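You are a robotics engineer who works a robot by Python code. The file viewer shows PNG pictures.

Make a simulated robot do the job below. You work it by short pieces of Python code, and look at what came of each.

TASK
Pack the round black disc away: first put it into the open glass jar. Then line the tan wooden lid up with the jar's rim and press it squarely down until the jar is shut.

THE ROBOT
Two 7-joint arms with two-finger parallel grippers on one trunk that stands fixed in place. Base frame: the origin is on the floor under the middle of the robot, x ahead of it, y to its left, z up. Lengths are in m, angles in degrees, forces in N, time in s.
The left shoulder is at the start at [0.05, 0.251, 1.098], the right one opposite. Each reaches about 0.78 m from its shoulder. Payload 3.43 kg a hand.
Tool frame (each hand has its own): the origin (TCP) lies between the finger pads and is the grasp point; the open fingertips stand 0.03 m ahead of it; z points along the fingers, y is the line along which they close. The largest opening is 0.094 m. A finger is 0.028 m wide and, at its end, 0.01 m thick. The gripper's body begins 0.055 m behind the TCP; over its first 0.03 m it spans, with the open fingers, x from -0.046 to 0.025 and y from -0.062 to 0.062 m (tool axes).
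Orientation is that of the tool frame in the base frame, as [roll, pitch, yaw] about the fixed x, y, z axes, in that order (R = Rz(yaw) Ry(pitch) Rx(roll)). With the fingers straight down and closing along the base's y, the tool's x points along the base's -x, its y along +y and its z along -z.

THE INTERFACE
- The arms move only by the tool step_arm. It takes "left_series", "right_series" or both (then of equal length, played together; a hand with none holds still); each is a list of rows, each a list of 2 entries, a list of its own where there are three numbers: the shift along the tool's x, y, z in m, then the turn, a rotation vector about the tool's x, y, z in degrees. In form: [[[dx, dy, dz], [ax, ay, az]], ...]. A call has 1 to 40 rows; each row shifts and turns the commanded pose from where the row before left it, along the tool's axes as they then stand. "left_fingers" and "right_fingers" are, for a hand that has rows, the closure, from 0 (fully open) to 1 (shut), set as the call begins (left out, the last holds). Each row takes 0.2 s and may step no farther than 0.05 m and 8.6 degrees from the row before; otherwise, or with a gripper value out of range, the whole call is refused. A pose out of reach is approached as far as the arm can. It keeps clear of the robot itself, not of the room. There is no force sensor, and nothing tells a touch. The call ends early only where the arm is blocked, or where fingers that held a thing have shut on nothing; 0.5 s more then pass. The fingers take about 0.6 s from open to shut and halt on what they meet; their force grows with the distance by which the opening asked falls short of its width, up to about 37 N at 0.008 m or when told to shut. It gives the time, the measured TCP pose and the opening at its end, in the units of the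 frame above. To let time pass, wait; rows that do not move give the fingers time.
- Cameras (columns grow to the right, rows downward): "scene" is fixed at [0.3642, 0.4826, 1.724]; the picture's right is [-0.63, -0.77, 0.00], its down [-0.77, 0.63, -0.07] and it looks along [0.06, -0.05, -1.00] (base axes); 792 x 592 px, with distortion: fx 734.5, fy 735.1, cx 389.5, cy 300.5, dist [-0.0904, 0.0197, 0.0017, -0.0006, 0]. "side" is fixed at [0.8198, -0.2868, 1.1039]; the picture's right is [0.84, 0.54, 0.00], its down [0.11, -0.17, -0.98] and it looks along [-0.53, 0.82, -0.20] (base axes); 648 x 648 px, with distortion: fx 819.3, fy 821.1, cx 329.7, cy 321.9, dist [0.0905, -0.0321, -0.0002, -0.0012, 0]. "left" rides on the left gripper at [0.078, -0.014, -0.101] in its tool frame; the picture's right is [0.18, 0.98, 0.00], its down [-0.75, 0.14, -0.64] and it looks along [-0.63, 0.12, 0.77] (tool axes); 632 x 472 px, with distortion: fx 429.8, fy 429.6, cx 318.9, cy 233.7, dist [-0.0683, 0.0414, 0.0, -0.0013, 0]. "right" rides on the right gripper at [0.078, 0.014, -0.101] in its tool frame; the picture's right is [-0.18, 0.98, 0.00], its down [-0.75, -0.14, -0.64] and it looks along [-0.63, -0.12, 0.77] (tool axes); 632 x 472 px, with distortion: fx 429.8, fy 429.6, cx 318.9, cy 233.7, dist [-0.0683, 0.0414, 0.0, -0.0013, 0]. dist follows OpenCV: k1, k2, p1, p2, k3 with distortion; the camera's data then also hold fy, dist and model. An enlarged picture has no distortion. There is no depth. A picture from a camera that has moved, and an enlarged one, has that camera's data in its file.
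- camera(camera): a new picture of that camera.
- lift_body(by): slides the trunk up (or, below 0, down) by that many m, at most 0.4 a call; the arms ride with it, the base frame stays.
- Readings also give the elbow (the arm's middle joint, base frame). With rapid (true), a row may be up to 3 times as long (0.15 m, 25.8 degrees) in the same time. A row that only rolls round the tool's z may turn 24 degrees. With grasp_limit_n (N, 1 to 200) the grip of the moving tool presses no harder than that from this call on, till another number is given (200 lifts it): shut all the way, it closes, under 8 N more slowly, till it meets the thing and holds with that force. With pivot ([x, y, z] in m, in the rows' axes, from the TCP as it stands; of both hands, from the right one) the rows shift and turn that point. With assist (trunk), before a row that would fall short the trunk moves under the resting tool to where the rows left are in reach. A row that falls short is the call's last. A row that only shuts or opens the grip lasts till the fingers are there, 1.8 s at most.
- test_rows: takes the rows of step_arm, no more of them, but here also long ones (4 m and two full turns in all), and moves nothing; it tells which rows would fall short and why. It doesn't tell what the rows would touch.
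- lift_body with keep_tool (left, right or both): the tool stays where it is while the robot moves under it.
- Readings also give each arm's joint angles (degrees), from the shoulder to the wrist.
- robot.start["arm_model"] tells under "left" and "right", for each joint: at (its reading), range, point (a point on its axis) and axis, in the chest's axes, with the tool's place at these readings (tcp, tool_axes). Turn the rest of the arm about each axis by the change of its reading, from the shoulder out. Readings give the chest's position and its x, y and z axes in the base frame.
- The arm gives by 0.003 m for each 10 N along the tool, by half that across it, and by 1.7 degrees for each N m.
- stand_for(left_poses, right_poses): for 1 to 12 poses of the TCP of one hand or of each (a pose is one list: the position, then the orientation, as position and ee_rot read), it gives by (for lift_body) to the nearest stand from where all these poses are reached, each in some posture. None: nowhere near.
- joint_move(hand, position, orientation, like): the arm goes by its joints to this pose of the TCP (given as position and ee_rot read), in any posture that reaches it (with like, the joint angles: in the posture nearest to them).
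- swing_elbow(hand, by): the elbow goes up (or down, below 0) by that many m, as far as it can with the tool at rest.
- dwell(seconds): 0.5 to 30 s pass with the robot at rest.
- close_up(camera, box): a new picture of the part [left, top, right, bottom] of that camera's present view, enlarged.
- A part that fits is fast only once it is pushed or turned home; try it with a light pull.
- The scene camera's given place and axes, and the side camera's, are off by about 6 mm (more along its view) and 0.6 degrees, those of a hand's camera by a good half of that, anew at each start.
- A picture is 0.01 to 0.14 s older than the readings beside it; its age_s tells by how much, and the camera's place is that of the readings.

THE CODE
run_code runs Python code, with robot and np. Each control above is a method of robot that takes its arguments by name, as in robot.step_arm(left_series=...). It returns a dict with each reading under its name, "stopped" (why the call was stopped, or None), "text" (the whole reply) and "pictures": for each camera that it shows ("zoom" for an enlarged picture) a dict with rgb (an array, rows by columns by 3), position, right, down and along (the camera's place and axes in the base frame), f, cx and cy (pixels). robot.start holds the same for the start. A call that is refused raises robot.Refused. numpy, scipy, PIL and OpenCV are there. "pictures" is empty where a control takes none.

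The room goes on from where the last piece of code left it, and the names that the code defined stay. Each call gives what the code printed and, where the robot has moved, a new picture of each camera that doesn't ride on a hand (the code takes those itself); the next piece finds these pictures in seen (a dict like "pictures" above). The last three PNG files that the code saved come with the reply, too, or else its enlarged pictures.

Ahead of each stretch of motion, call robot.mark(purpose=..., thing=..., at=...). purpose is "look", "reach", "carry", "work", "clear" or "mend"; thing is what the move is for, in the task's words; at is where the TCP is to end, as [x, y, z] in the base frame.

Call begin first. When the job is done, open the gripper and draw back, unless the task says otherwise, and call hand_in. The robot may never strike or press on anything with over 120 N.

Request:
begin()

```text
The code runs in /workdir/runs/start0.
t: 0.0
left_position: [0.2753, 0.2947, 1.1326]
left_ee_rot: [180.0, 0.0, 180.0]
left_grip_width: 0.0942
left_joint angles: [1.8, 126.4, 32.7, 121.5, -41.5, 94.8, -135.9]
left_elbow: [0.0605, 0.4828, 1.2853]
right_position: [0.3967, 0.0736, 1.076]
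right_ee_rot: [-180.0, 0.0, 179.8]
right_grip_width: 0.094
right_joint angles: [109.2, -6.5, -80.8, 69.5, -74.1, 102.7, -100.6]
right_elbow: [0.3233, -0.1971, 1.1967]
trunk travel left (down, up): [-0.313, 0.118]
chest position: [-0.001, 0.0004, 1.0972]
chest axes: [[1.0, 0.0, 0.0], [0.0, 1.0, 0.0], [0.0, 0.0, 1.0]]
at 0 s; pictures: scene, side
```

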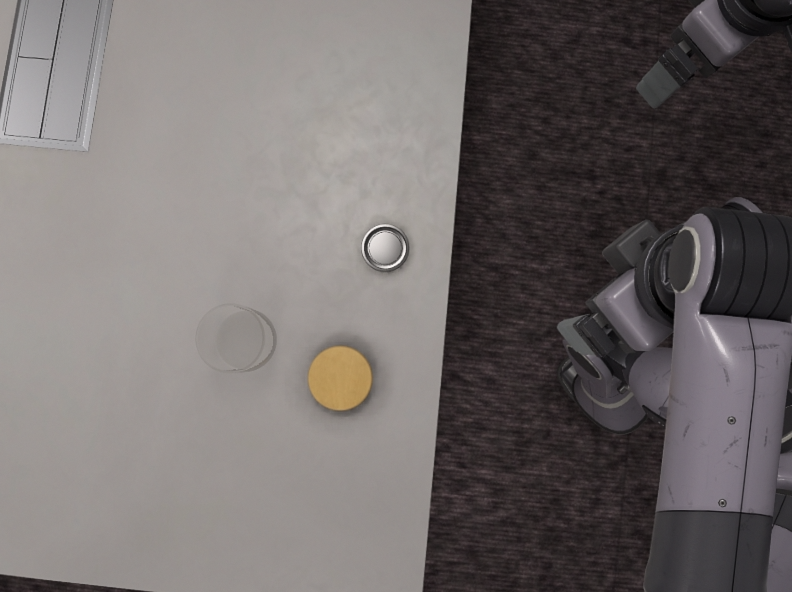

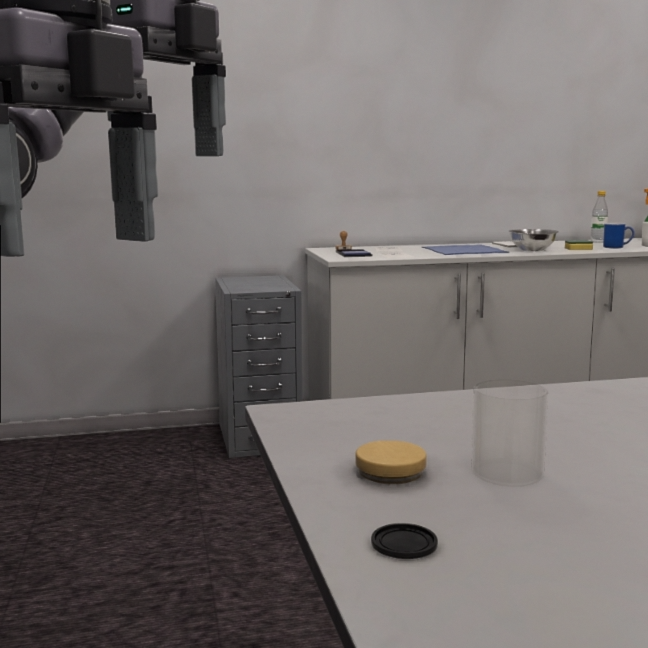

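```python
import cv2, json
from PIL import Image
print(robot.start.keys())
for k,v in robot.start['pictures'].items():
    print(k,{a:(b if a!='rgb' else b.shape) for a,b in v.items()})
print(robot.start['arm_model'])
print(robot.start['text'])
z1=robot.close_up(camera='scene',box=[180,210,430,430])
z2=robot.close_up(camera='side',box=[340,360,570,590])
for z in (z1,z2):
    print({a:(b if a!='rgb' else b.shape) for a,b in z['pictures']['zoom'].items()})
print(z1['text'])
```

```text
dict_keys(['stopped', 'text', 't', 'left_position', 'left_ee_rot', 'left_grip_width', 'left_joint angles', 'left_elbow', 'right_position', 'right_ee_rot', 'right_grip_width', 'right_joint angles', 'right_elbow', 'trunk travel left (down, up)', 'chest position', 'chest axes', 'pictures', 'arm_model'])
scene {'position': array([0.3642, 0.4826, 1.724 ]), 'right': array([-0.6323, -0.7747,  0.    ]), 'down': array([-0.7726,  0.6305, -0.075 ]), 'along': array([ 0.0581, -0.0474, -0.9972]), 'f': 734.5, 'cx': 389.5, 'cy': 300.5, 'fy': 735.1, 'dist': array([-0.0904,  0.0197,  0.0017, -0.0006,  0.    ]), 'model': 'radial', 'age_s': 0.117, 'rgb': (592, 792, 3)}
right {'position': array([0.3196, 0.0885, 1.1783]), 'right': array([ 0.1842,  0.9829, -0.0016]), 'down': array([ 0.7542, -0.1404,  0.6414]), 'along': array([ 0.6302, -0.1193, -0.7672]), 'f': 429.8, 'cx': 318.9, 'cy': 233.7, 'fy': 429.6, 'dist': array([-0.0683,  0.0414,  0.    , -0.0013,  0.    ]), 'model': 'radial', 'age_s': 0.104, 'rgb': (472, 632, 3)}
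left {'position': array([0.1978, 0.2803, 1.2316]), 'right': array([-0.1825,  0.9832,  0.001 ]), 'down': array([0.7545, 0.1394, 0.6414]), 'along': array([ 0.6305,  0.1178, -0.7673]), 'f': 429.8, 'cx': 318.9, 'cy': 233.7, 'fy': 429.6, 'dist': array([-0.0683,  0.0414,  0.    , -0.0013,  0.    ]), 'model': 'radial', 'age_s': 0.113, 'rgb': (472, 632, 3)}
side {'position': array([ 0.8198, -0.2868,  1.1039]), 'right': array([0.8423, 0.5391, 0.    ]), 'down': array([ 0.1088, -0.17  , -0.9794]), 'along': array([-0.528 ,  0.8249, -0.2019]), 'f': 819.3, 'cx': 329.7, 'cy': 321.9, 'fy': 821.1, 'dist': array([ 0.0905, -0.0321, -0.0002, -0.0012,  0.    ]), 'model': 'radial', 'age_s': 0.121, 'rgb': (648, 648, 3)}
{'left': {'at': [1.77, 126.36, 32.74, 121.47, -41.51, 94.82, -135.86], 'range': [[-66.0, 170.0], [-23.0, 147.0], [-147.0, 147.0], [2.0, 144.0], [-164.0, 164.0], [-115.0, 115.0], [-172.0, 172.0]], 'point': [[0.05, 0.1867, 0.0], [0.05, 0.2511, 0.0], [0.0484, 0.323, 0.0529], [0.0611, 0.4844, 0.1856], [0.1353, 0.4308, 0.2083], [0.2754, 0.2949, 0.2247], [0.2754, 0.2949, 0.1697]], 'axis': [[0.0, -1.0, 0.0], [0.9995, 0.0, 0.0309], [0.0183, -0.8053, -0.5926], [0.5615, 0.4987, -0.6603], [-0.7151, 0.6939, -0.084], [0.6964, 0.7177, 0.0001], [0.0, -0.0001, 1.0]], 'slides': [False, False, False, False, False, False, False], 'tcp': [0.2754, 0.2949, 0.0347], 'tool_axes': [[-1.0, 0.0, 0.0], [0.0, 1.0, 0.0001], [0.0, 0.0001, -1.0]]}, 'right': {'at': [109.22, -6.49, -80.85, 69.51, -74.15, 102.71, -100.61], 'range': [[-66.0, 170.0], [-23.0, 147.0], [-147.0, 147.0], [2.0, 144.0], [-164.0, 164.0], [-115.0, 115.0], [-172.0, 172.0]], 'point': [[0.05, -0.1867, 0.0], [0.05, -0.2511, 0.0], [0.1338, -0.2411, 0.0292], [0.3261, -0.1979, 0.0996], [0.3614, -0.1143, 0.1253], [0.3968, 0.0734, 0.1685], [0.3968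, 0.0734, 0.1135]], 'axis': [[0.0, -1.0, 0.0], [0.3291, 0.0, -0.9443], [0.9382, 0.113, 0.327], [-0.308, -0.1581, 0.9382], [0.1808, 0.9584, 0.2208], [-0.9827, 0.1854, -0.0002], [0.0003, 0.0008, -1.0]], 'slides': [False, False, False, False, False, False, False], 'tcp': [0.3969, 0.0735, -0.0215], 'tool_axes': [[-1.0, 0.0013, -0.0003], [0.0013, 1.0, 0.0008], [0.0003, 0.0008, -1.0]]}}
t: 0.0
left_position: [0.2753, 0.2947, 1.1326]
left_ee_rot: [180.0, 0.0, 180.0]
left_grip_width: 0.0942
left_joint angles: [1.8, 126.4, 32.7, 121.5, -41.5, 94.8, -135.9]
left_elbow: [0.0605, 0.4828, 1.2853]
right_position: [0.3967, 0.0736, 1.076]
right_ee_rot: [-180.0, 0.0, 179.8]
right_grip_width: 0.094
right_joint angles: [109.2, -6.5, -80.8, 69.5, -74.1, 102.7, -100.6]
right_elbow: [0.3233, -0.1971, 1.1967]
trunk travel left (down, up): [-0.313, 0.118]
chest position: [-0.001, 0.0004, 1.0972]
chest axes: [[1.0, 0.0, 0.0], [0.0, 1.0, 0.0], [0.0, 0.0, 1.0]]
{'position': array([0.3642, 0.4826, 1.724 ]), 'right': array([-0.6323, -0.7747,  0.    ]), 'down': array([-0.7726,  0.6305, -0.075 ]), 'along': array([ 0.0581, -0.0474, -0.9972]), 'f': 1945.5, 'cx': 622.1, 'cy': 242.0, 'age_s': 0.117, 'rgb': (588, 792, 3)}
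{'position': array([ 0.8198, -0.2868,  1.1039]), 'right': array([0.8423, 0.5391, 0.    ]), 'down': array([ 0.1088, -0.17  , -0.9794]), 'along': array([-0.528 ,  0.8249, -0.2019]), 'f': 2324.1, 'cx': -29.3, 'cy': -105.7, 'age_s': 0.121, 'rgb': (648, 648, 3)}
2.65 times; it has an f, cx and cy of its own
at 0 s; pictures: 002_zoom.png, 003_zoom.png
```

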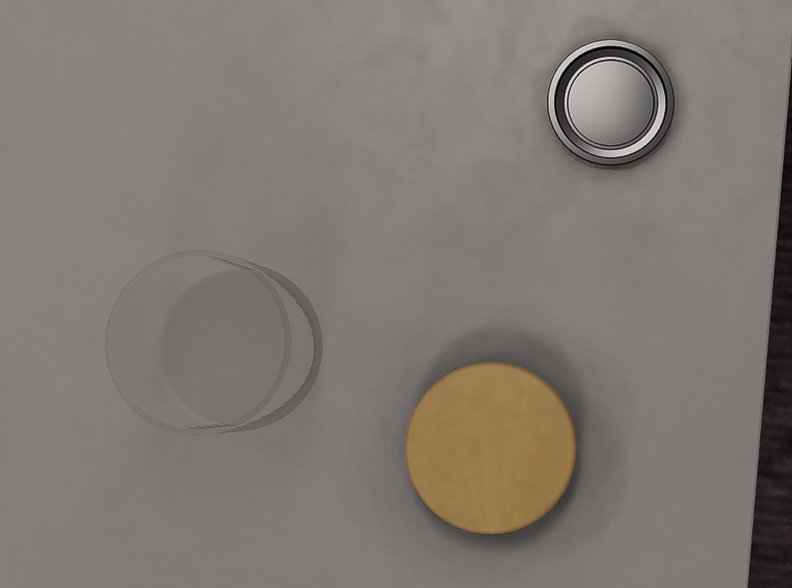

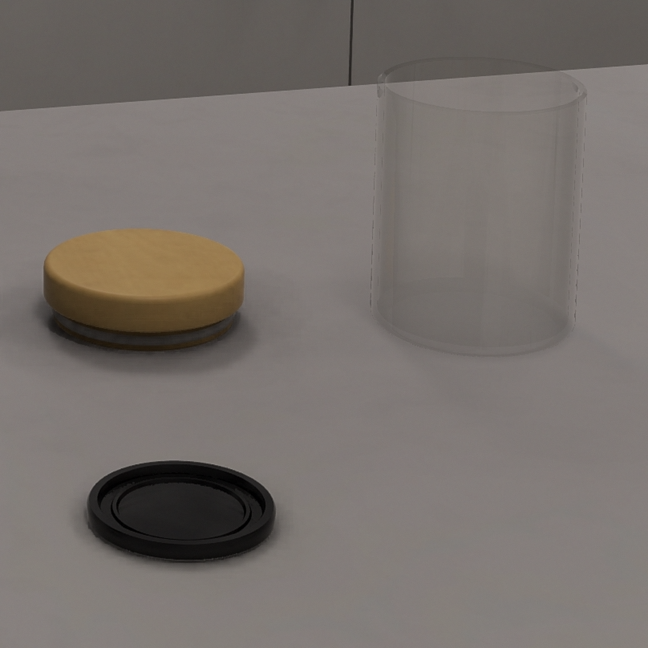

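```python
def save(p,name):
    Image.fromarray(p['rgb'] if isinstance(p,dict) else p).save(name)
def zoom(cam,box):
    return robot.close_up(camera=cam,box=box)['pictures']['zoom']
Z={}
Z['sc_disc']=zoom('scene',[320,198,452,298])
Z['sc_lid']=zoom('scene',[274,328,406,428])
Z['sc_jar']=zoom('scene',[170,288,302,388])
Z['si_disc']=zoom('side',[350,486,458,594])
Z['si_lid']=zoom('side',[337,408,445,516])
Z['si_jar']=zoom('side',[450,373,570,493])
for k,v in Z.items(): save(v,k+'.png')
L0=robot.camera(camera='left')['pictures']['left']; R0=robot.camera(camera='right')['pictures']['right']
save(np.hstack([L0['rgb'],R0['rgb']]),'hands.png')
save(np.hstack([Z[k]['rgb'] for k in ['sc_disc','sc_lid','sc_jar']]),'sc.png')
save(np.hstack([Z[k]['rgb'] for k in ['si_disc','si_lid','si_jar']]),'si.png')
```

```text
at 0 s; pictures: si_jar.png, hands.png, si.png
```

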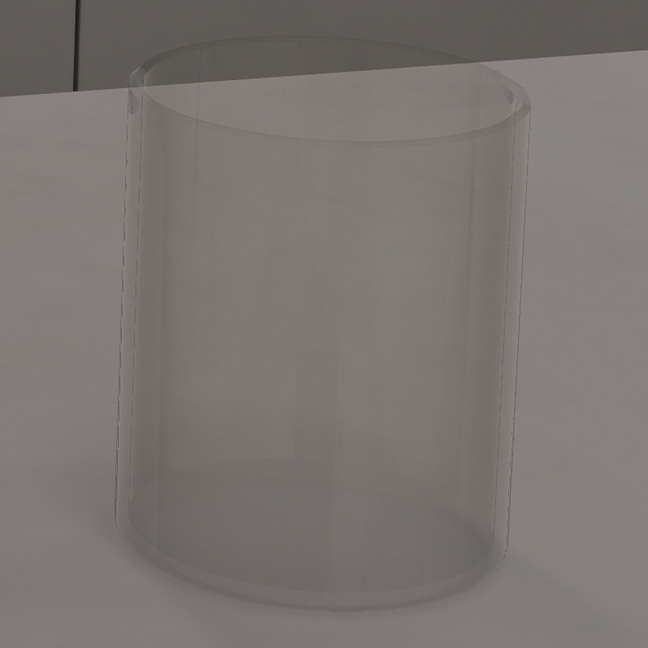

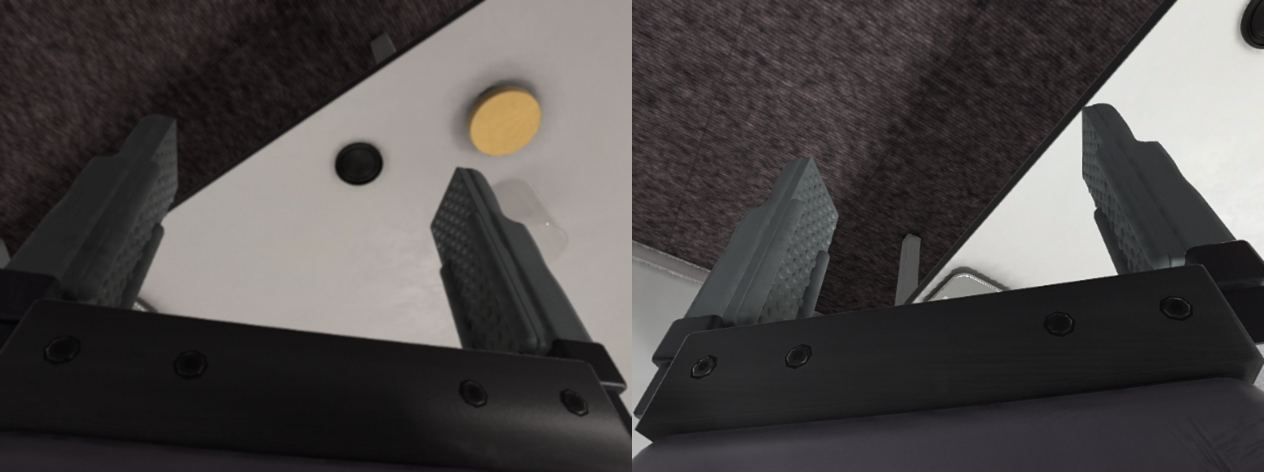

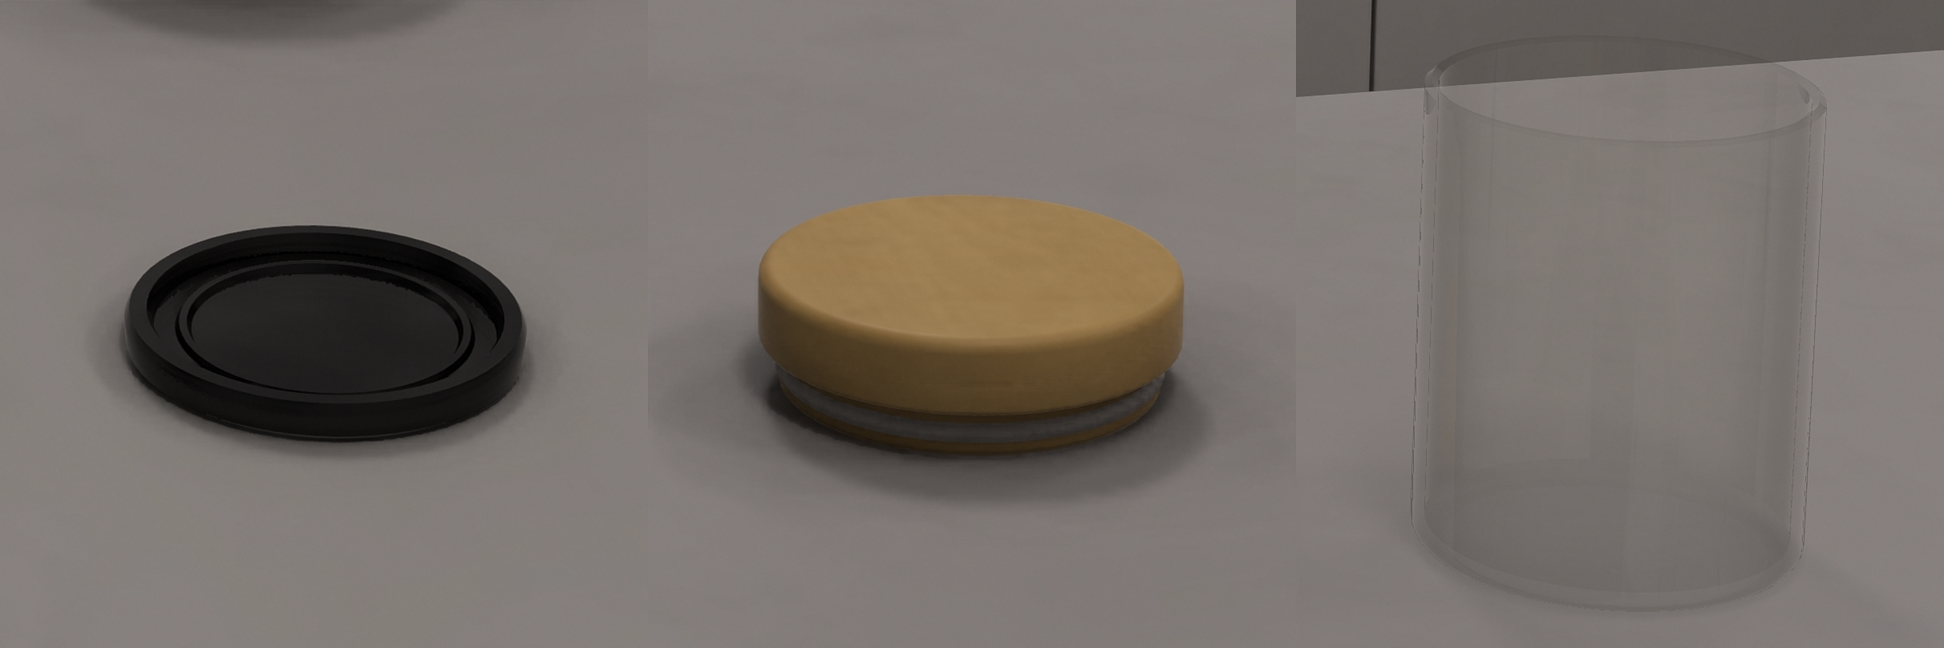

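```python
Z['l_disc']=zoom('left',[306,124,412,203])
Z['l_lid']=zoom('left',[445,76,565,166])
Z['l_jar']=zoom('left',[465,170,585,260])
save(np.hstack([Z[k]['rgb'] for k in ['l_disc','l_lid','l_jar']]),'l.png')
def enh(a,lo=1,hi=99):
    g=a.astype(float); l,h=np.percentile(g,[lo,hi]); return np.clip((g-l)/(h-l)*255,0,255).astype(np.uint8)
save(np.hstack([Z[k]['rgb'] for k in ['sc_disc','sc_lid']]),'sc.png')
save(enh(Z['sc_jar']['rgb']),'sc_jar_e.png')
def axes(p):
    R=np.array([p['right'],p['down'],p['along']],float)
    u,s,vt=np.linalg.svd(R); return u@vt
def ray(p,u,v):
    K=np.array([[p['f'],0,p['cx']],[0,p.get('fy',p['f']),p['cy']],[0,0,1]])
    d=p.get('dist',None)
    xy=cv2.undistortPoints(np.array([[[u,v]]],float),K,None if d is None else np.array(d,float))[0,0]
    r=axes(p).T@np.array([xy[0],xy[1],1.]); return np.array(p['position'],float),r/np.linalg.norm(r)
def proj(p,X):
    X=np.atleast_2d(X); c=(X-p['position'])@axes(p).T
    K=np.array([[p['f'],0,p['cx']],[0,p.get('fy',p['f']),p['cy']],[0,0,1]])
    d=p.get('dist',None)
    if d is None:
        return np.c_[c[:,0]/c[:,2]*K[0,0]+K[0,2],c[:,1]/c[:,2]*K[1,1]+K[1,2]]
    return cv2.projectPoints(c.astype(float),np.zeros(3),np.zeros(3),K,np.array(d,float))[0][:,0]
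def onz(p,u,v,z):
    o,r=ray(p,u,v); return o+r*(z-o[2])/r[2]
def tri(obs):
    A=np.zeros((3,3));b=np.zeros(3);rs=[]
    for p,u,v in obs:
        o,r=ray(p,u,v);M=np.eye(3)-np.outer(r,r);A+=M;b+=M@o;rs.append((o,M))
    X=np.linalg.solve(A,b); return X,[np.round(M@(X-o),4) for o,M in rs]
a=z1['pictures']['zoom'];b=z2['pictures']['zoom']
np.set_printoptions(precision=4,suppress=True,linewidth=150)
print('disc',tri([(a,611,102),(Z['si_disc'],325,312),(L0,359,164)]))
print('lid',tri([(a,491,448),(Z['si_lid'],324,268),(L0,506,124)]))
print('jar top',tri([(a,198,342),(Z['si_jar'],330,91)]))
print('jar bot',tri([(a,241,347),(Z['si_jar'],312,532)]))
```

```text
disc (array([0.4788, 0.3901, 0.7313]), [array([-0.0028, -0.0041,  0.    ]), array([ 0.0036,  0.0018, -0.0001]), array([-0.0008,  0.0023,  0.0001])])
lid (array([0.3793, 0.5485, 0.7493]), [array([-0.0032, -0.0035, -0.0003]), array([0.0045, 0.0025, 0.0003]), array([-0.0013,  0.001 ,  0.    ])])
jar top (array([0.4996, 0.6182, 0.8303]), [array([-0.004 , -0.0017, -0.0009]), array([0.004 , 0.0017, 0.0009])])
jar bot (array([0.4998, 0.6185, 0.7282]), [array([-0.0038, -0.0017, -0.0008]), array([0.0038, 0.0017, 0.0008])])
at 0 s; pictures: l.png, sc.png, sc_jar_e.png
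```

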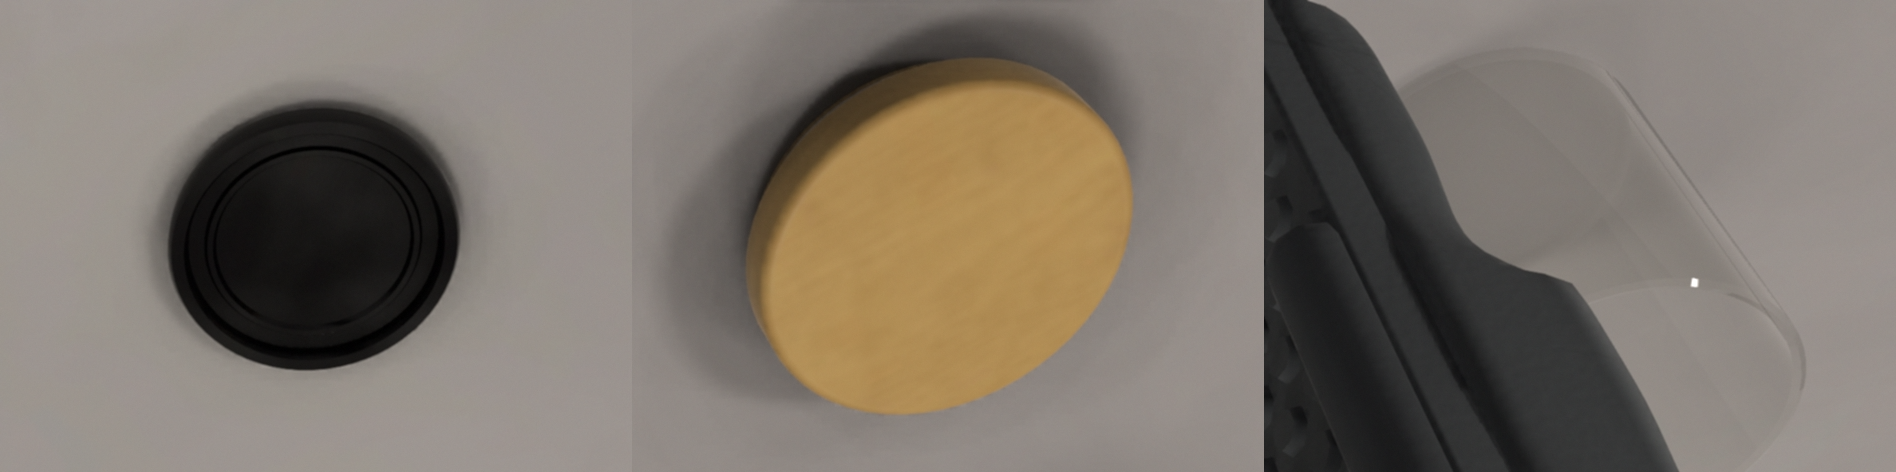

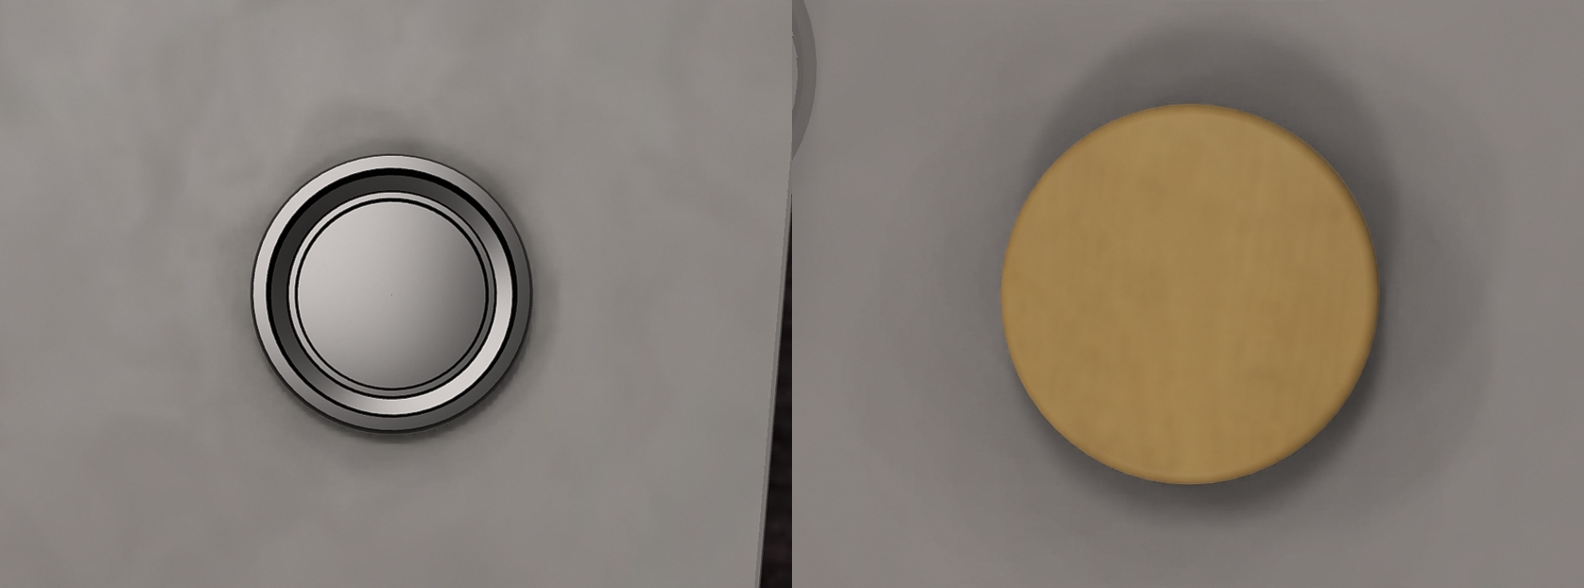

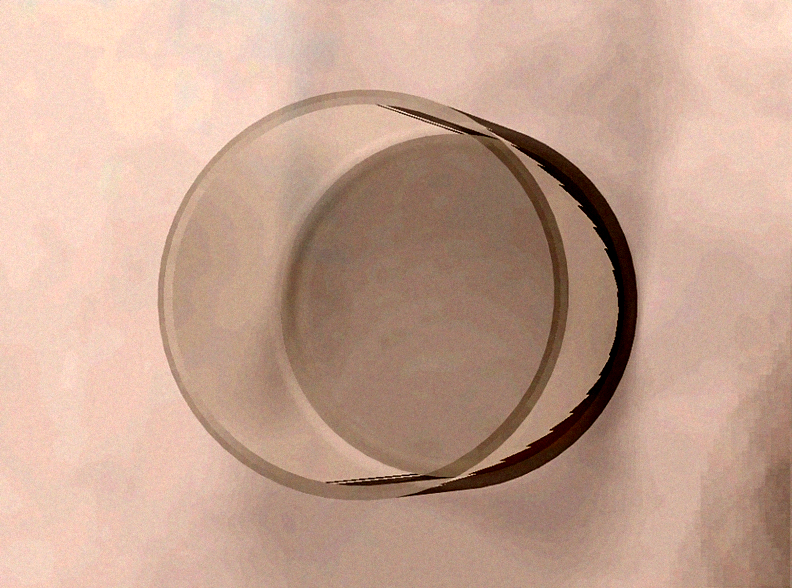

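```python
from scipy.spatial.transform import Rotation as Rot, Slerp
def dia(p,a,b,z): return np.linalg.norm(onz(p,*a,z)-onz(p,*b,z))
print('disc',dia(Z['sc_disc'],(251,294),(532,294),0.731))
print('lid',dia(Z['sc_lid'],(209,294),(588,294),0.747))
print('jar out',dia(Z['sc_jar'],(158,295),(568,295),0.830),'in',dia(Z['sc_jar'],(173,295),(554,295),0.830))
def Rtool(az,tilt=0):
    # az: heading of the hand (deg, 0 = start), tilt: fingers lean outward along the heading
    R0=np.diag([-1.,1,-1])
    return Rot.from_euler('z',az,degrees=True).as_matrix()@Rot.from_euler('y',-tilt,degrees=True).as_matrix()@R0
def eul(R): return Rot.from_matrix(R).as_euler('xyz',degrees=True)
def pose(r): return np.array(r['left_position']),Rot.from_euler('xyz',r['left_ee_rot'],degrees=True).as_matrix()
def rows_from(P,Rs):
    out=[]
    for i in range(1,len(P)):
        out.append([(Rs[i-1].T@(np.array(P[i])-P[i-1])).tolist(),Rot.from_matrix(Rs[i-1].T@Rs[i]).as_rotvec(degrees=True).tolist()])
    return out
p0,R0_=pose(robot.start)
print(Rtool(30,10)[:,2])
for az,t in [(20,0),(30,8),(35,15)]:
    R=Rtool(az,t)
    P=[p0,[0.479,0.39,0.83],[0.479,0.39,0.756],[0.479,0.42,0.88],[0.5,0.618,0.88],[0.5,0.618,0.862],[0.5,0.618,0.89],[0.379,0.549,0.87],[0.379,0.549,0.765],[0.379,0.549,0.89],[0.5,0.618,0.89],[0.5,0.618,0.845]]
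    r=robot.test_rows(left_series=rows_from([np.array(x) for x in P],[R0_]+[R]*(len(P)-1)))
    print(az,t,r['text'])
    print(robot.stand_for(left_poses=[list(map(float,x))+eul(R).tolist() for x in P[1:]])['text'])
Z['l_f1']=zoom('left',[80,100,240,220]);Z['l_f2']=zoom('left',[400,150,560,270])
save(np.hstack([enh(Z['l_f1']['rgb']),enh(Z['l_f2']['rgb'])]),'f.png')
Z['si_f']=zoom('side',[90,50,290,250]); save(Z['si_f'],'sif.png')
```

```text
disc 0.0653766067150515
lid 0.08560817529296535
jar out 0.08545042078591249 in 0.07940636653271178
[ 0.1504  0.0868 -0.9848]
20 0 left hand would fall short: row 2, 4, 5, 6, 7, 10, 11 (row 2: joint 1, 2 at its end (1 is at the shoulder); short by 0.019 m and 0.0 degrees; another posture of the arm reaches the last pose; with assist the robot looks for a place from which the rows are in reach)
by: None
30 8 left hand would fall short: row 2, 4, 5, 11 (row 2: joint 1, 2 at its end (1 is at the shoulder); short by 0.004 m and 0.0 degrees; another posture of the arm reaches the last pose; with assist the robot looks for a place from which the rows are in reach)
by: None
35 15 every row is in reach
by: 0.0
at 0 s; pictures: scene, side, f.png, sif.png
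```

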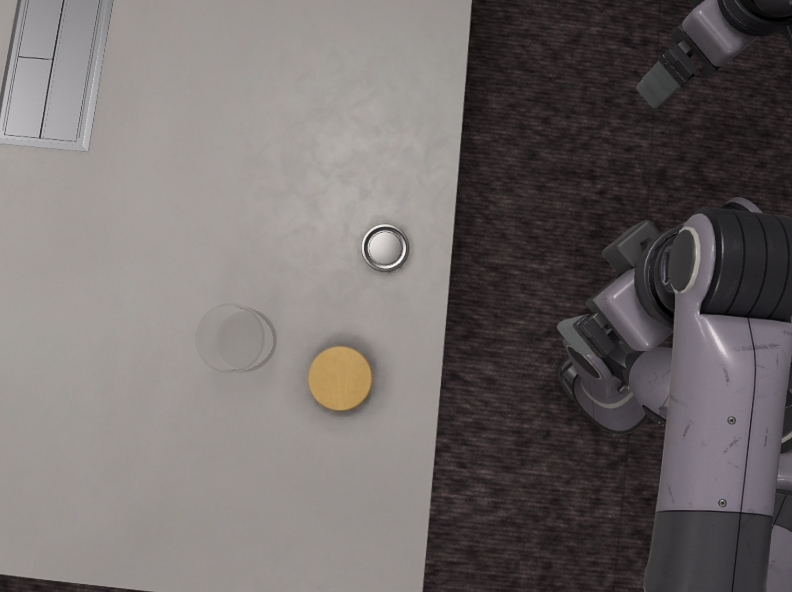

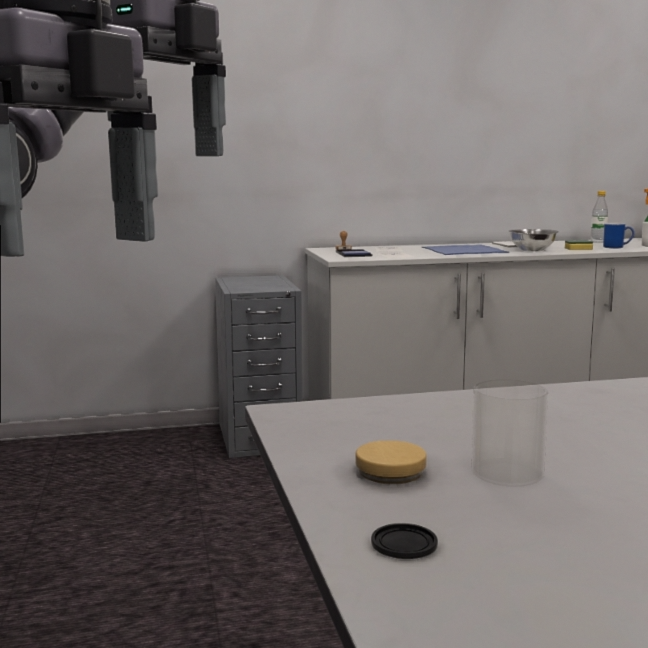

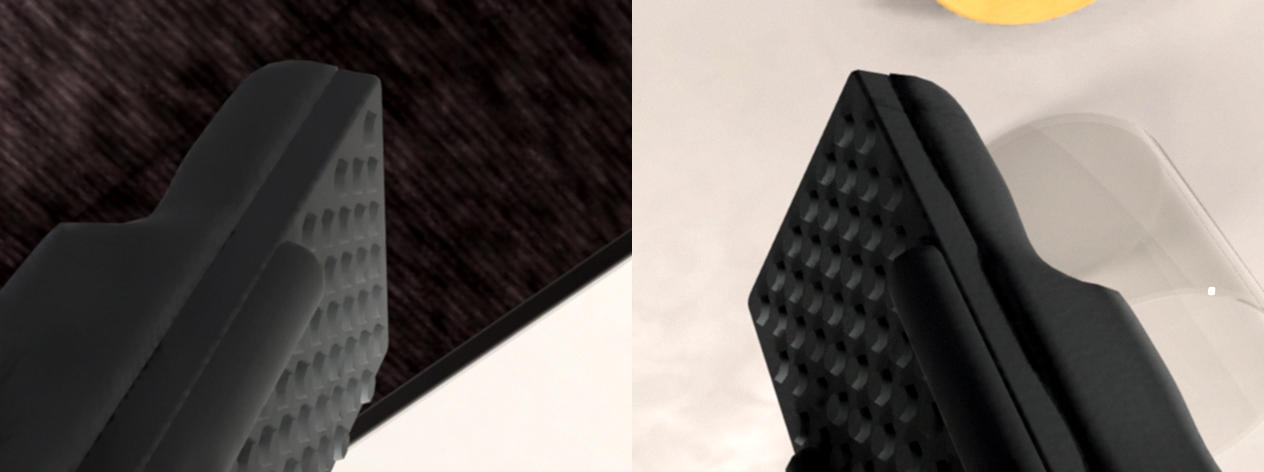

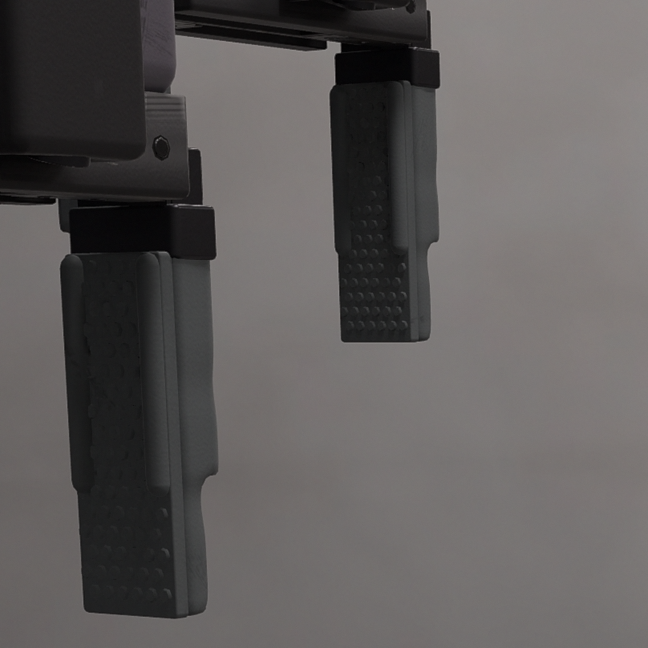

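```python
from scipy.optimize import least_squares
AM=robot.start['arm_model']['left']; RNG=np.array(AM['range'])
def fk(q,chest=np.array([-0.001,0.0004,1.0972])):
    R=np.eye(3);t=np.zeros(3);pts=[]
    for i in range(7):
        a=np.array(AM['axis'][i]);a/=np.linalg.norm(a);p=np.array(AM['point'][i])
        pts.append(R@p+t+chest)
        Ri=Rot.from_rotvec(a*np.radians(q[i]-AM['at'][i])).as_matrix()
        t=R@(p-Ri@p)+t;R=R@Ri
    return R@np.array(AM['tcp'])+t+chest,R@np.array(AM['tool_axes']).T,pts
def ik(p,R,q0,dz=0,w=1e-5):
    ch=np.array([-0.001,0.0004,1.0972+dz])
    def f(q):
        a,b,_=fk(q,ch)
        return np.r_[a-p,0.2*Rot.from_matrix(b@R.T).as_rotvec(),w*(q-q0)]
    s=least_squares(f,np.clip(q0,RNG[:,0]+.1,RNG[:,1]-.1),bounds=(RNG[:,0],RNG[:,1]))
    return s.x,np.linalg.norm(s.fun[:6]),fk(s.x,ch)[2][3]
q0=np.array(AM['at'])
for dz in (0,-0.1,-0.15,-0.2):
    print('dz',dz)
    q=q0.copy();pp=p0+[0,0,dz];RR=R0_
    for name,p,R in [('disc',[0.479,0.39,0.756],Rtool(25,0)),('jar',[0.496,0.615,0.862],Rtool(38,12)),('lid',[0.377,0.547,0.765],Rtool(38,12)),('jar',[0.497,0.616,0.845],Rtool(38,12))]:
        sl=Slerp([0,1],Rot.from_matrix([RR,R]))
        for s in np.linspace(0,1,6)[1:]:
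            q,e,el=ik(pp+(np.array(p)-pp)*s,sl(s).as_matrix(),q,dz)
        print(name,q.round(0),round(e,4),el);pp=np.array(p);RR=R
for t in (8,10,12,14):
    print(t,robot.stand_for(left_poses=[[0.479,0.39,0.756]+eul(Rtool(25,0)).tolist(),[0.497,0.616,0.845]+eul(Rtool(38,t)).tolist(),[0.497,0.616,0.89]+eul(Rtool(38,t)).tolist()])['text'])
```

```text
dz 0
disc [ -66.  147.   11.   84.  -43.   33. -144.] 0.0138 [0.2869 0.4104 1.1816]
jar [ -62.  130.   10.   55.  -39.   50. -163.] 0.0 [0.2307 0.476  1.1719]
lid [ -52.  133.  -15.   94.  -50.   14. -143.] 0.0 [0.2189 0.4717 1.2051]
jar [ -65.  131.   10.   53.  -36.   48. -165.] 0.0 [0.2374 0.4735 1.1621]
dz -0.1
disc [ -58.  135.   26.   86.  -60.   56. -136.] 0.0 [0.2429 0.4539 1.0994]
jar [ -51.  125.   25.   54.  -59.   68. -158.] 0.0 [0.1972 0.4921 1.0928]
lid [ -13.  108.  -12.  101.  -86.   54. -129.] 0.0 [0.0879 0.5355 1.08  ]
jar [ -53.  125.   22.   54.  -56.   65. -158.] 0.0 [0.202  0.4903 1.0897]
dz -0.15
disc [ -50.  135.   26.   87.  -57.   62. -137.] 0.0 [0.2276 0.4553 1.072 ]
jar [ -47.  127.   24.   51.  -57.   74. -160.] 0.0 [0.1965 0.4848 1.0603]
lid [  -3.  111.  -15.  101.  -82.   61. -132.] 0.0 [0.0735 0.5318 1.0464]
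jar [ -48.  127.   21.   52.  -54.   71. -160.] 0.0 [0.1996 0.4836 1.0588]
dz -0.2
disc [ -44.  135.   26.   86.  -55.   68. -138.] 0.0 [0.2141 0.4538 1.0415]
jar [ -45.  130.   25.   44.  -55.   81. -163.] 0.0 [0.202  0.4734 1.025 ]
lid [   3.  112.  -13.  100.  -79.   69. -134.] 0.0 [0.0623 0.5295 1.0046]
jar [ -45.  130.   21.   46.  -53.   77. -163.] 0.0 [0.2023 0.474  1.0237]
8 by: 0.0
10 by: 0.0
12 by: 0.0
14 by: 0.0
at 0 s; pictures: scene, side
```

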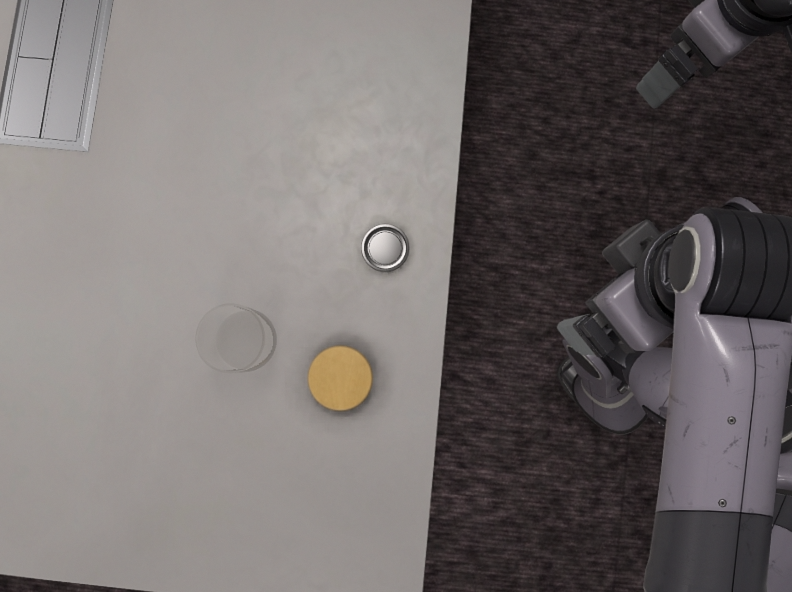

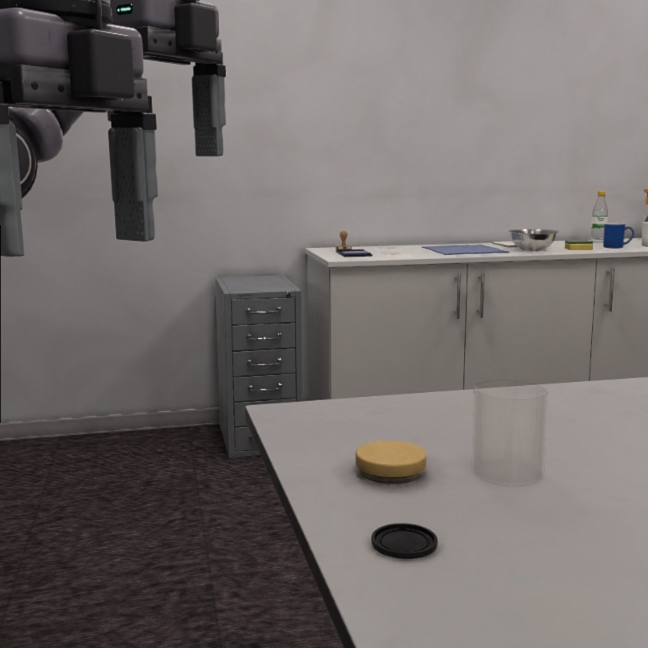

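```python
robot.mark(purpose='reach',thing='round black disc',at=[0.479,0.390,0.757])
r=robot.lift_body(by=-0.10); print(r['text'])
p1,R1=pose(r)
def zoom_at(cam,X,w):
    p=robot.camera(camera=cam)['pictures'][cam]
    u,v=proj(p,np.array(X,float))[0];H,W=p['rgb'].shape[:2];h=w*H/W
    l=float(np.clip(u-w/2,0,W-w));t=float(np.clip(v-h/2,0,H-h))
    return zoom(cam,[int(l),int(t),int(l+w),int(t+h)])
L1=robot.camera(camera='left')['pictures']['left']
Z['l1_disc']=zoom_at('left',[0.479,0.39,0.73],110);Z['l1_lid']=zoom_at('left',[0.379,0.549,0.745],140)
POSES={'l':(p0,R0_),'l1':(p1,R1)}
save(np.hstack([L1['rgb'],Z['l1_disc']['rgb'],Z['l1_lid']['rgb']]),'l1.png')
Ra=Rtool(15,0);Rb=Rtool(22,12)
P=[p1,[0.479,0.39,0.81],[0.479,0.39,0.754],[0.479,0.42,0.88],[0.5,0.618,0.88],[0.5,0.618,0.862],[0.5,0.618,0.89],[0.379,0.549,0.87],[0.379,0.549,0.765],[0.379,0.549,0.89],[0.5,0.618,0.89],[0.5,0.618,0.845]]
print(robot.test_rows(left_series=rows_from([np.array(x) for x in P],[R1,Ra,Ra,Ra]+[Rb]*8))['text'])
```

```text
t: 1.8
left_position: [0.2764, 0.2955, 1.0339]
left_ee_rot: [180.0, 0.0, 180.0]
left_grip_width: 0.0942
left_joint angles: [1.8, 126.4, 32.8, 121.4, -41.4, 94.9, -135.9]
left_elbow: [0.0604, 0.4841, 1.1843]
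right_position: [0.397, 0.0725, 0.9763]
right_ee_rot: [-180.0, 0.0, 179.8]
right_grip_width: 0.094
right_joint angles: [109.3, -6.6, -80.8, 69.3, -74.1, 102.8, -100.7]
right_elbow: [0.3251, -0.1952, 1.0968]
trunk travel left (down, up): [-0.213, 0.218]
chest position: [-0.0001, 0.0004, 0.9981]
chest axes: [[1.0, 0.0, 0.0], [0.0, 1.0, 0.0], [0.0, 0.0, 1.0]]
every row is in reach
at 2 s; pictures: scene, side, l1.png
```

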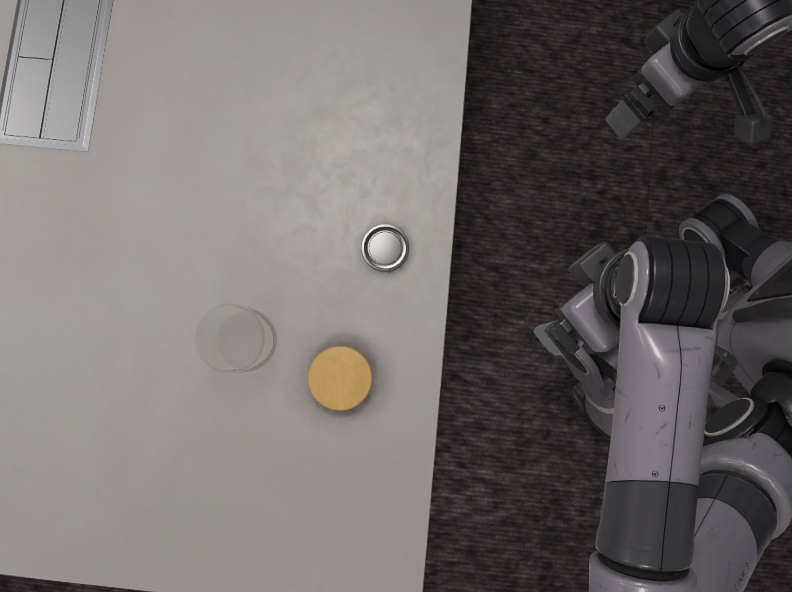

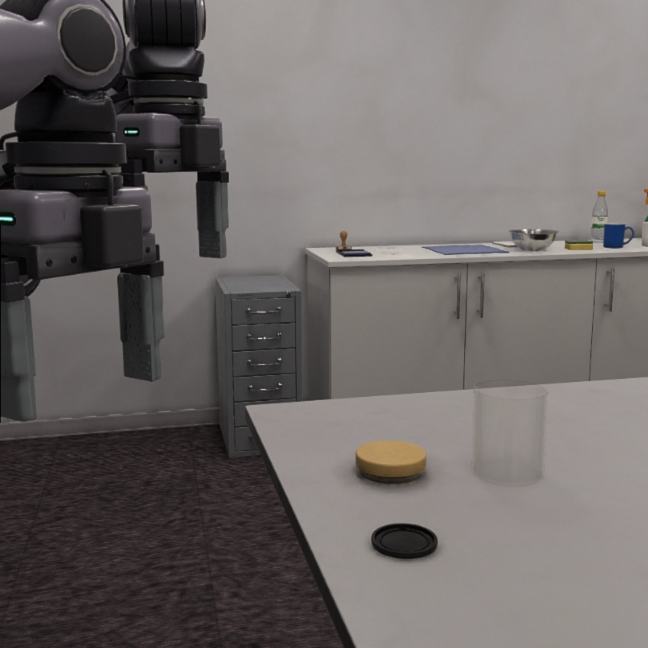

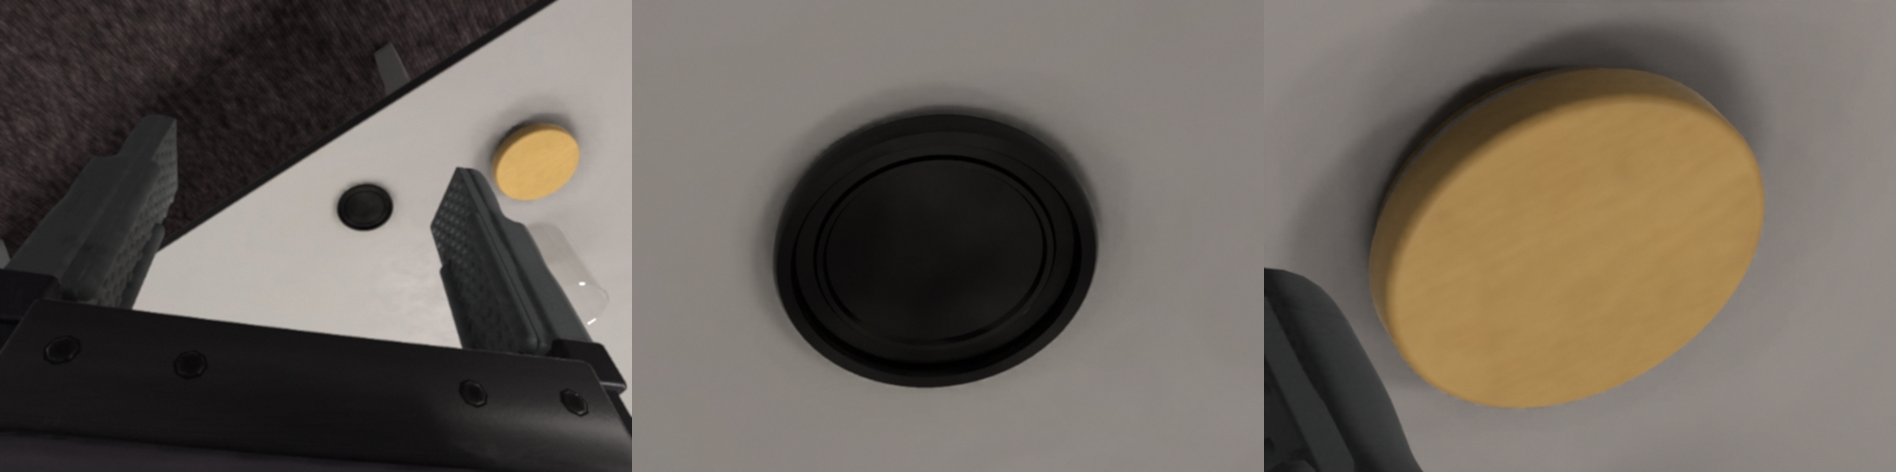

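```python
from math import comb
CMD=[p1.copy(),R1.copy()]
def bez(C,n=400):
    C=np.array(C,float);k=len(C)-1;s=np.linspace(0,1,n)[:,None]
    return sum(comb(k,i)*s**i*(1-s)**(k-i)*C[i] for i in range(k+1))
def plan(ctrl,R,n,rot_span=(0,1)):
    B=bez([CMD[0]]+list(ctrl));L=np.r_[0,np.cumsum(np.linalg.norm(np.diff(B,axis=0),axis=1))]
    t=np.linspace(0,1,n+1);s=t*t*(3-2*t)
    P=[np.array([np.interp(x*L[-1],L,B[:,k]) for k in range(3)]) for x in s]
    sl=Slerp([0,1],Rot.from_matrix([CMD[1],R]))
    Rs=[sl(np.clip((x-rot_span[0])/(rot_span[1]-rot_span[0]),0,1)).as_matrix() for x in s]
    return P,Rs
def go(ctrl,R,n,rot_span=(0,1),**kw):
    P,Rs=plan(ctrl,R,n,rot_span)
    r=robot.step_arm(left_series=rows_from(P,Rs),**kw)
    CMD[0]=P[-1].copy();CMD[1]=Rs[-1].copy()
    p,Rm=pose(r)
    print('t',r['t'],'stopped',r['stopped'],'pos',p,'err',p-CMD[0],'rot err',Rot.from_matrix(Rm@CMD[1].T).as_rotvec(degrees=True).round(2),'grip',r['left_grip_width'],'q',r['left_joint angles'],'chest',r['chest position'])
    return r
r=go([[0.479,0.390,0.90],[0.479,0.390,0.795]],Ra,12)
POSES['l2']=pose(r)
L2=robot.camera(camera='left')['pictures']['left']
Z['l2_disc']=zoom_at('left',[0.479,0.39,0.73],260)
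Z['si2']=zoom_at('side',[0.479,0.39,0.76],130)
save(np.hstack([L2['rgb'],Z['l2_disc']['rgb']]),'l2.png');save(Z['si2'],'si2.png')
```

```text
t 4.5 stopped None pos [0.4801 0.3905 0.7941] err [ 0.0011  0.0005 -0.0009] rot err [-0.03  0.1   0.1 ] grip 0.0942 q [-52.3, 134.5, 26.9, 87.1, -58.7, 61.0, -146.2] chest [0.0, 0.0005, 0.9981]
at 5 s; pictures: scene, side, l2.png, si2.png
```

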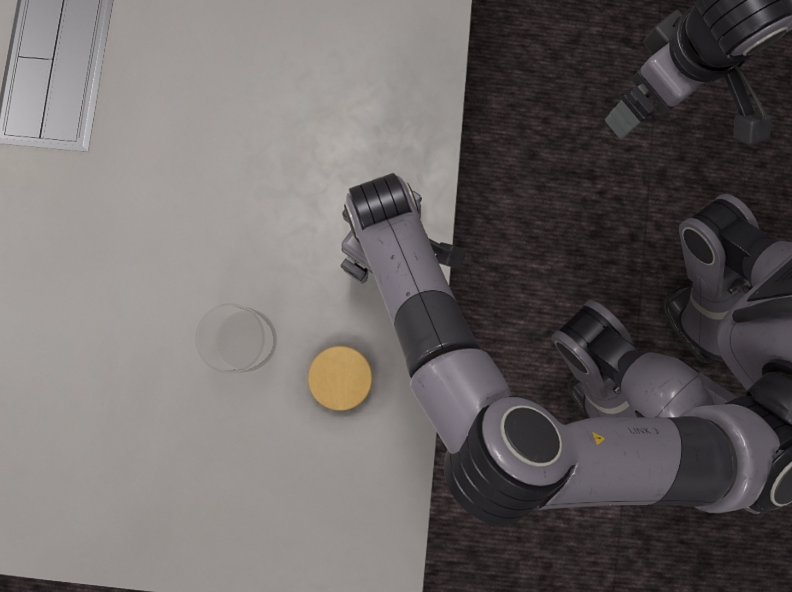

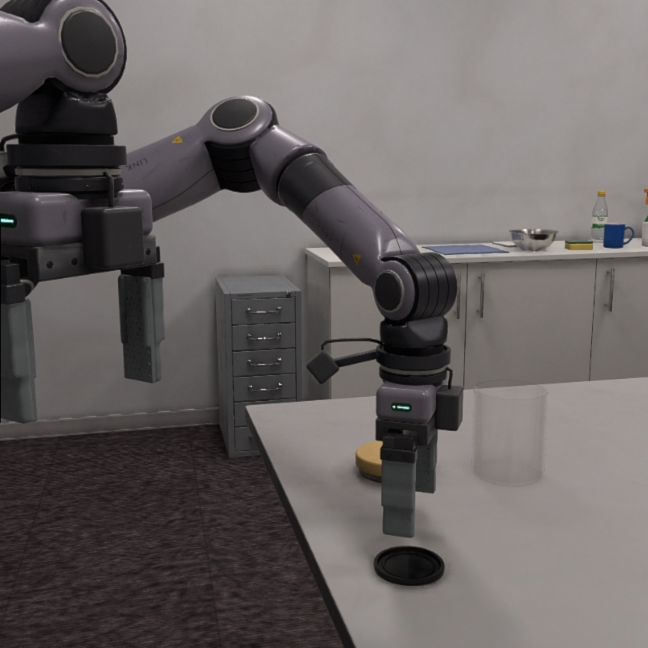

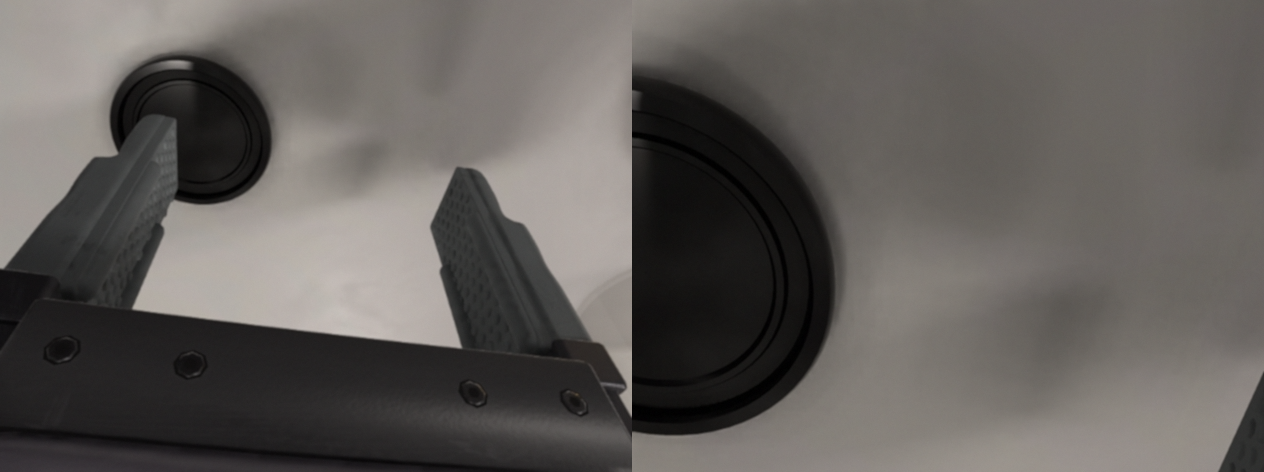

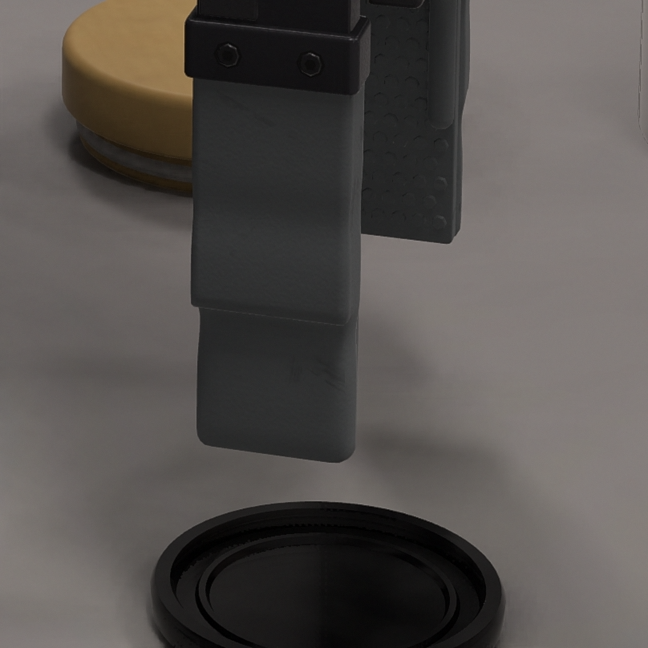

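```python
S=robot.camera(camera='side')['pictures']['side']
L2b=robot.camera(camera='left')['pictures']['left']
print(tri([(S,409.5,563),(L2b,192,132)]), onz(L2b,192,132,0.731))
Z['l2_disc']=zoom('left',[72,40,312,220])
Z['si2_disc']=zoom('side',[355,486,463,594])
Z['sc2_lid']=zoom('scene',[274,328,406,428])
Z['sc2_jar']=zoom('scene',[170,288,302,388])
save(np.hstack([L2b['rgb'],(255*(Z['l2_disc']['rgb']/255.)**0.6).astype(np.uint8)]),'l2.png');save(Z['si2_disc'],'si2.png')
save(np.hstack([Z['sc2_lid']['rgb'],enh(Z['sc2_jar']['rgb'])]),'sc.png')
```

```text
(array([0.5038, 0.3438, 0.7327]), [array([0., 0., 0.]), array([-0., -0., -0.])]) [0.5048 0.3437 0.731 ]
at 5 s; pictures: l2.png, si2.png, sc.png
```

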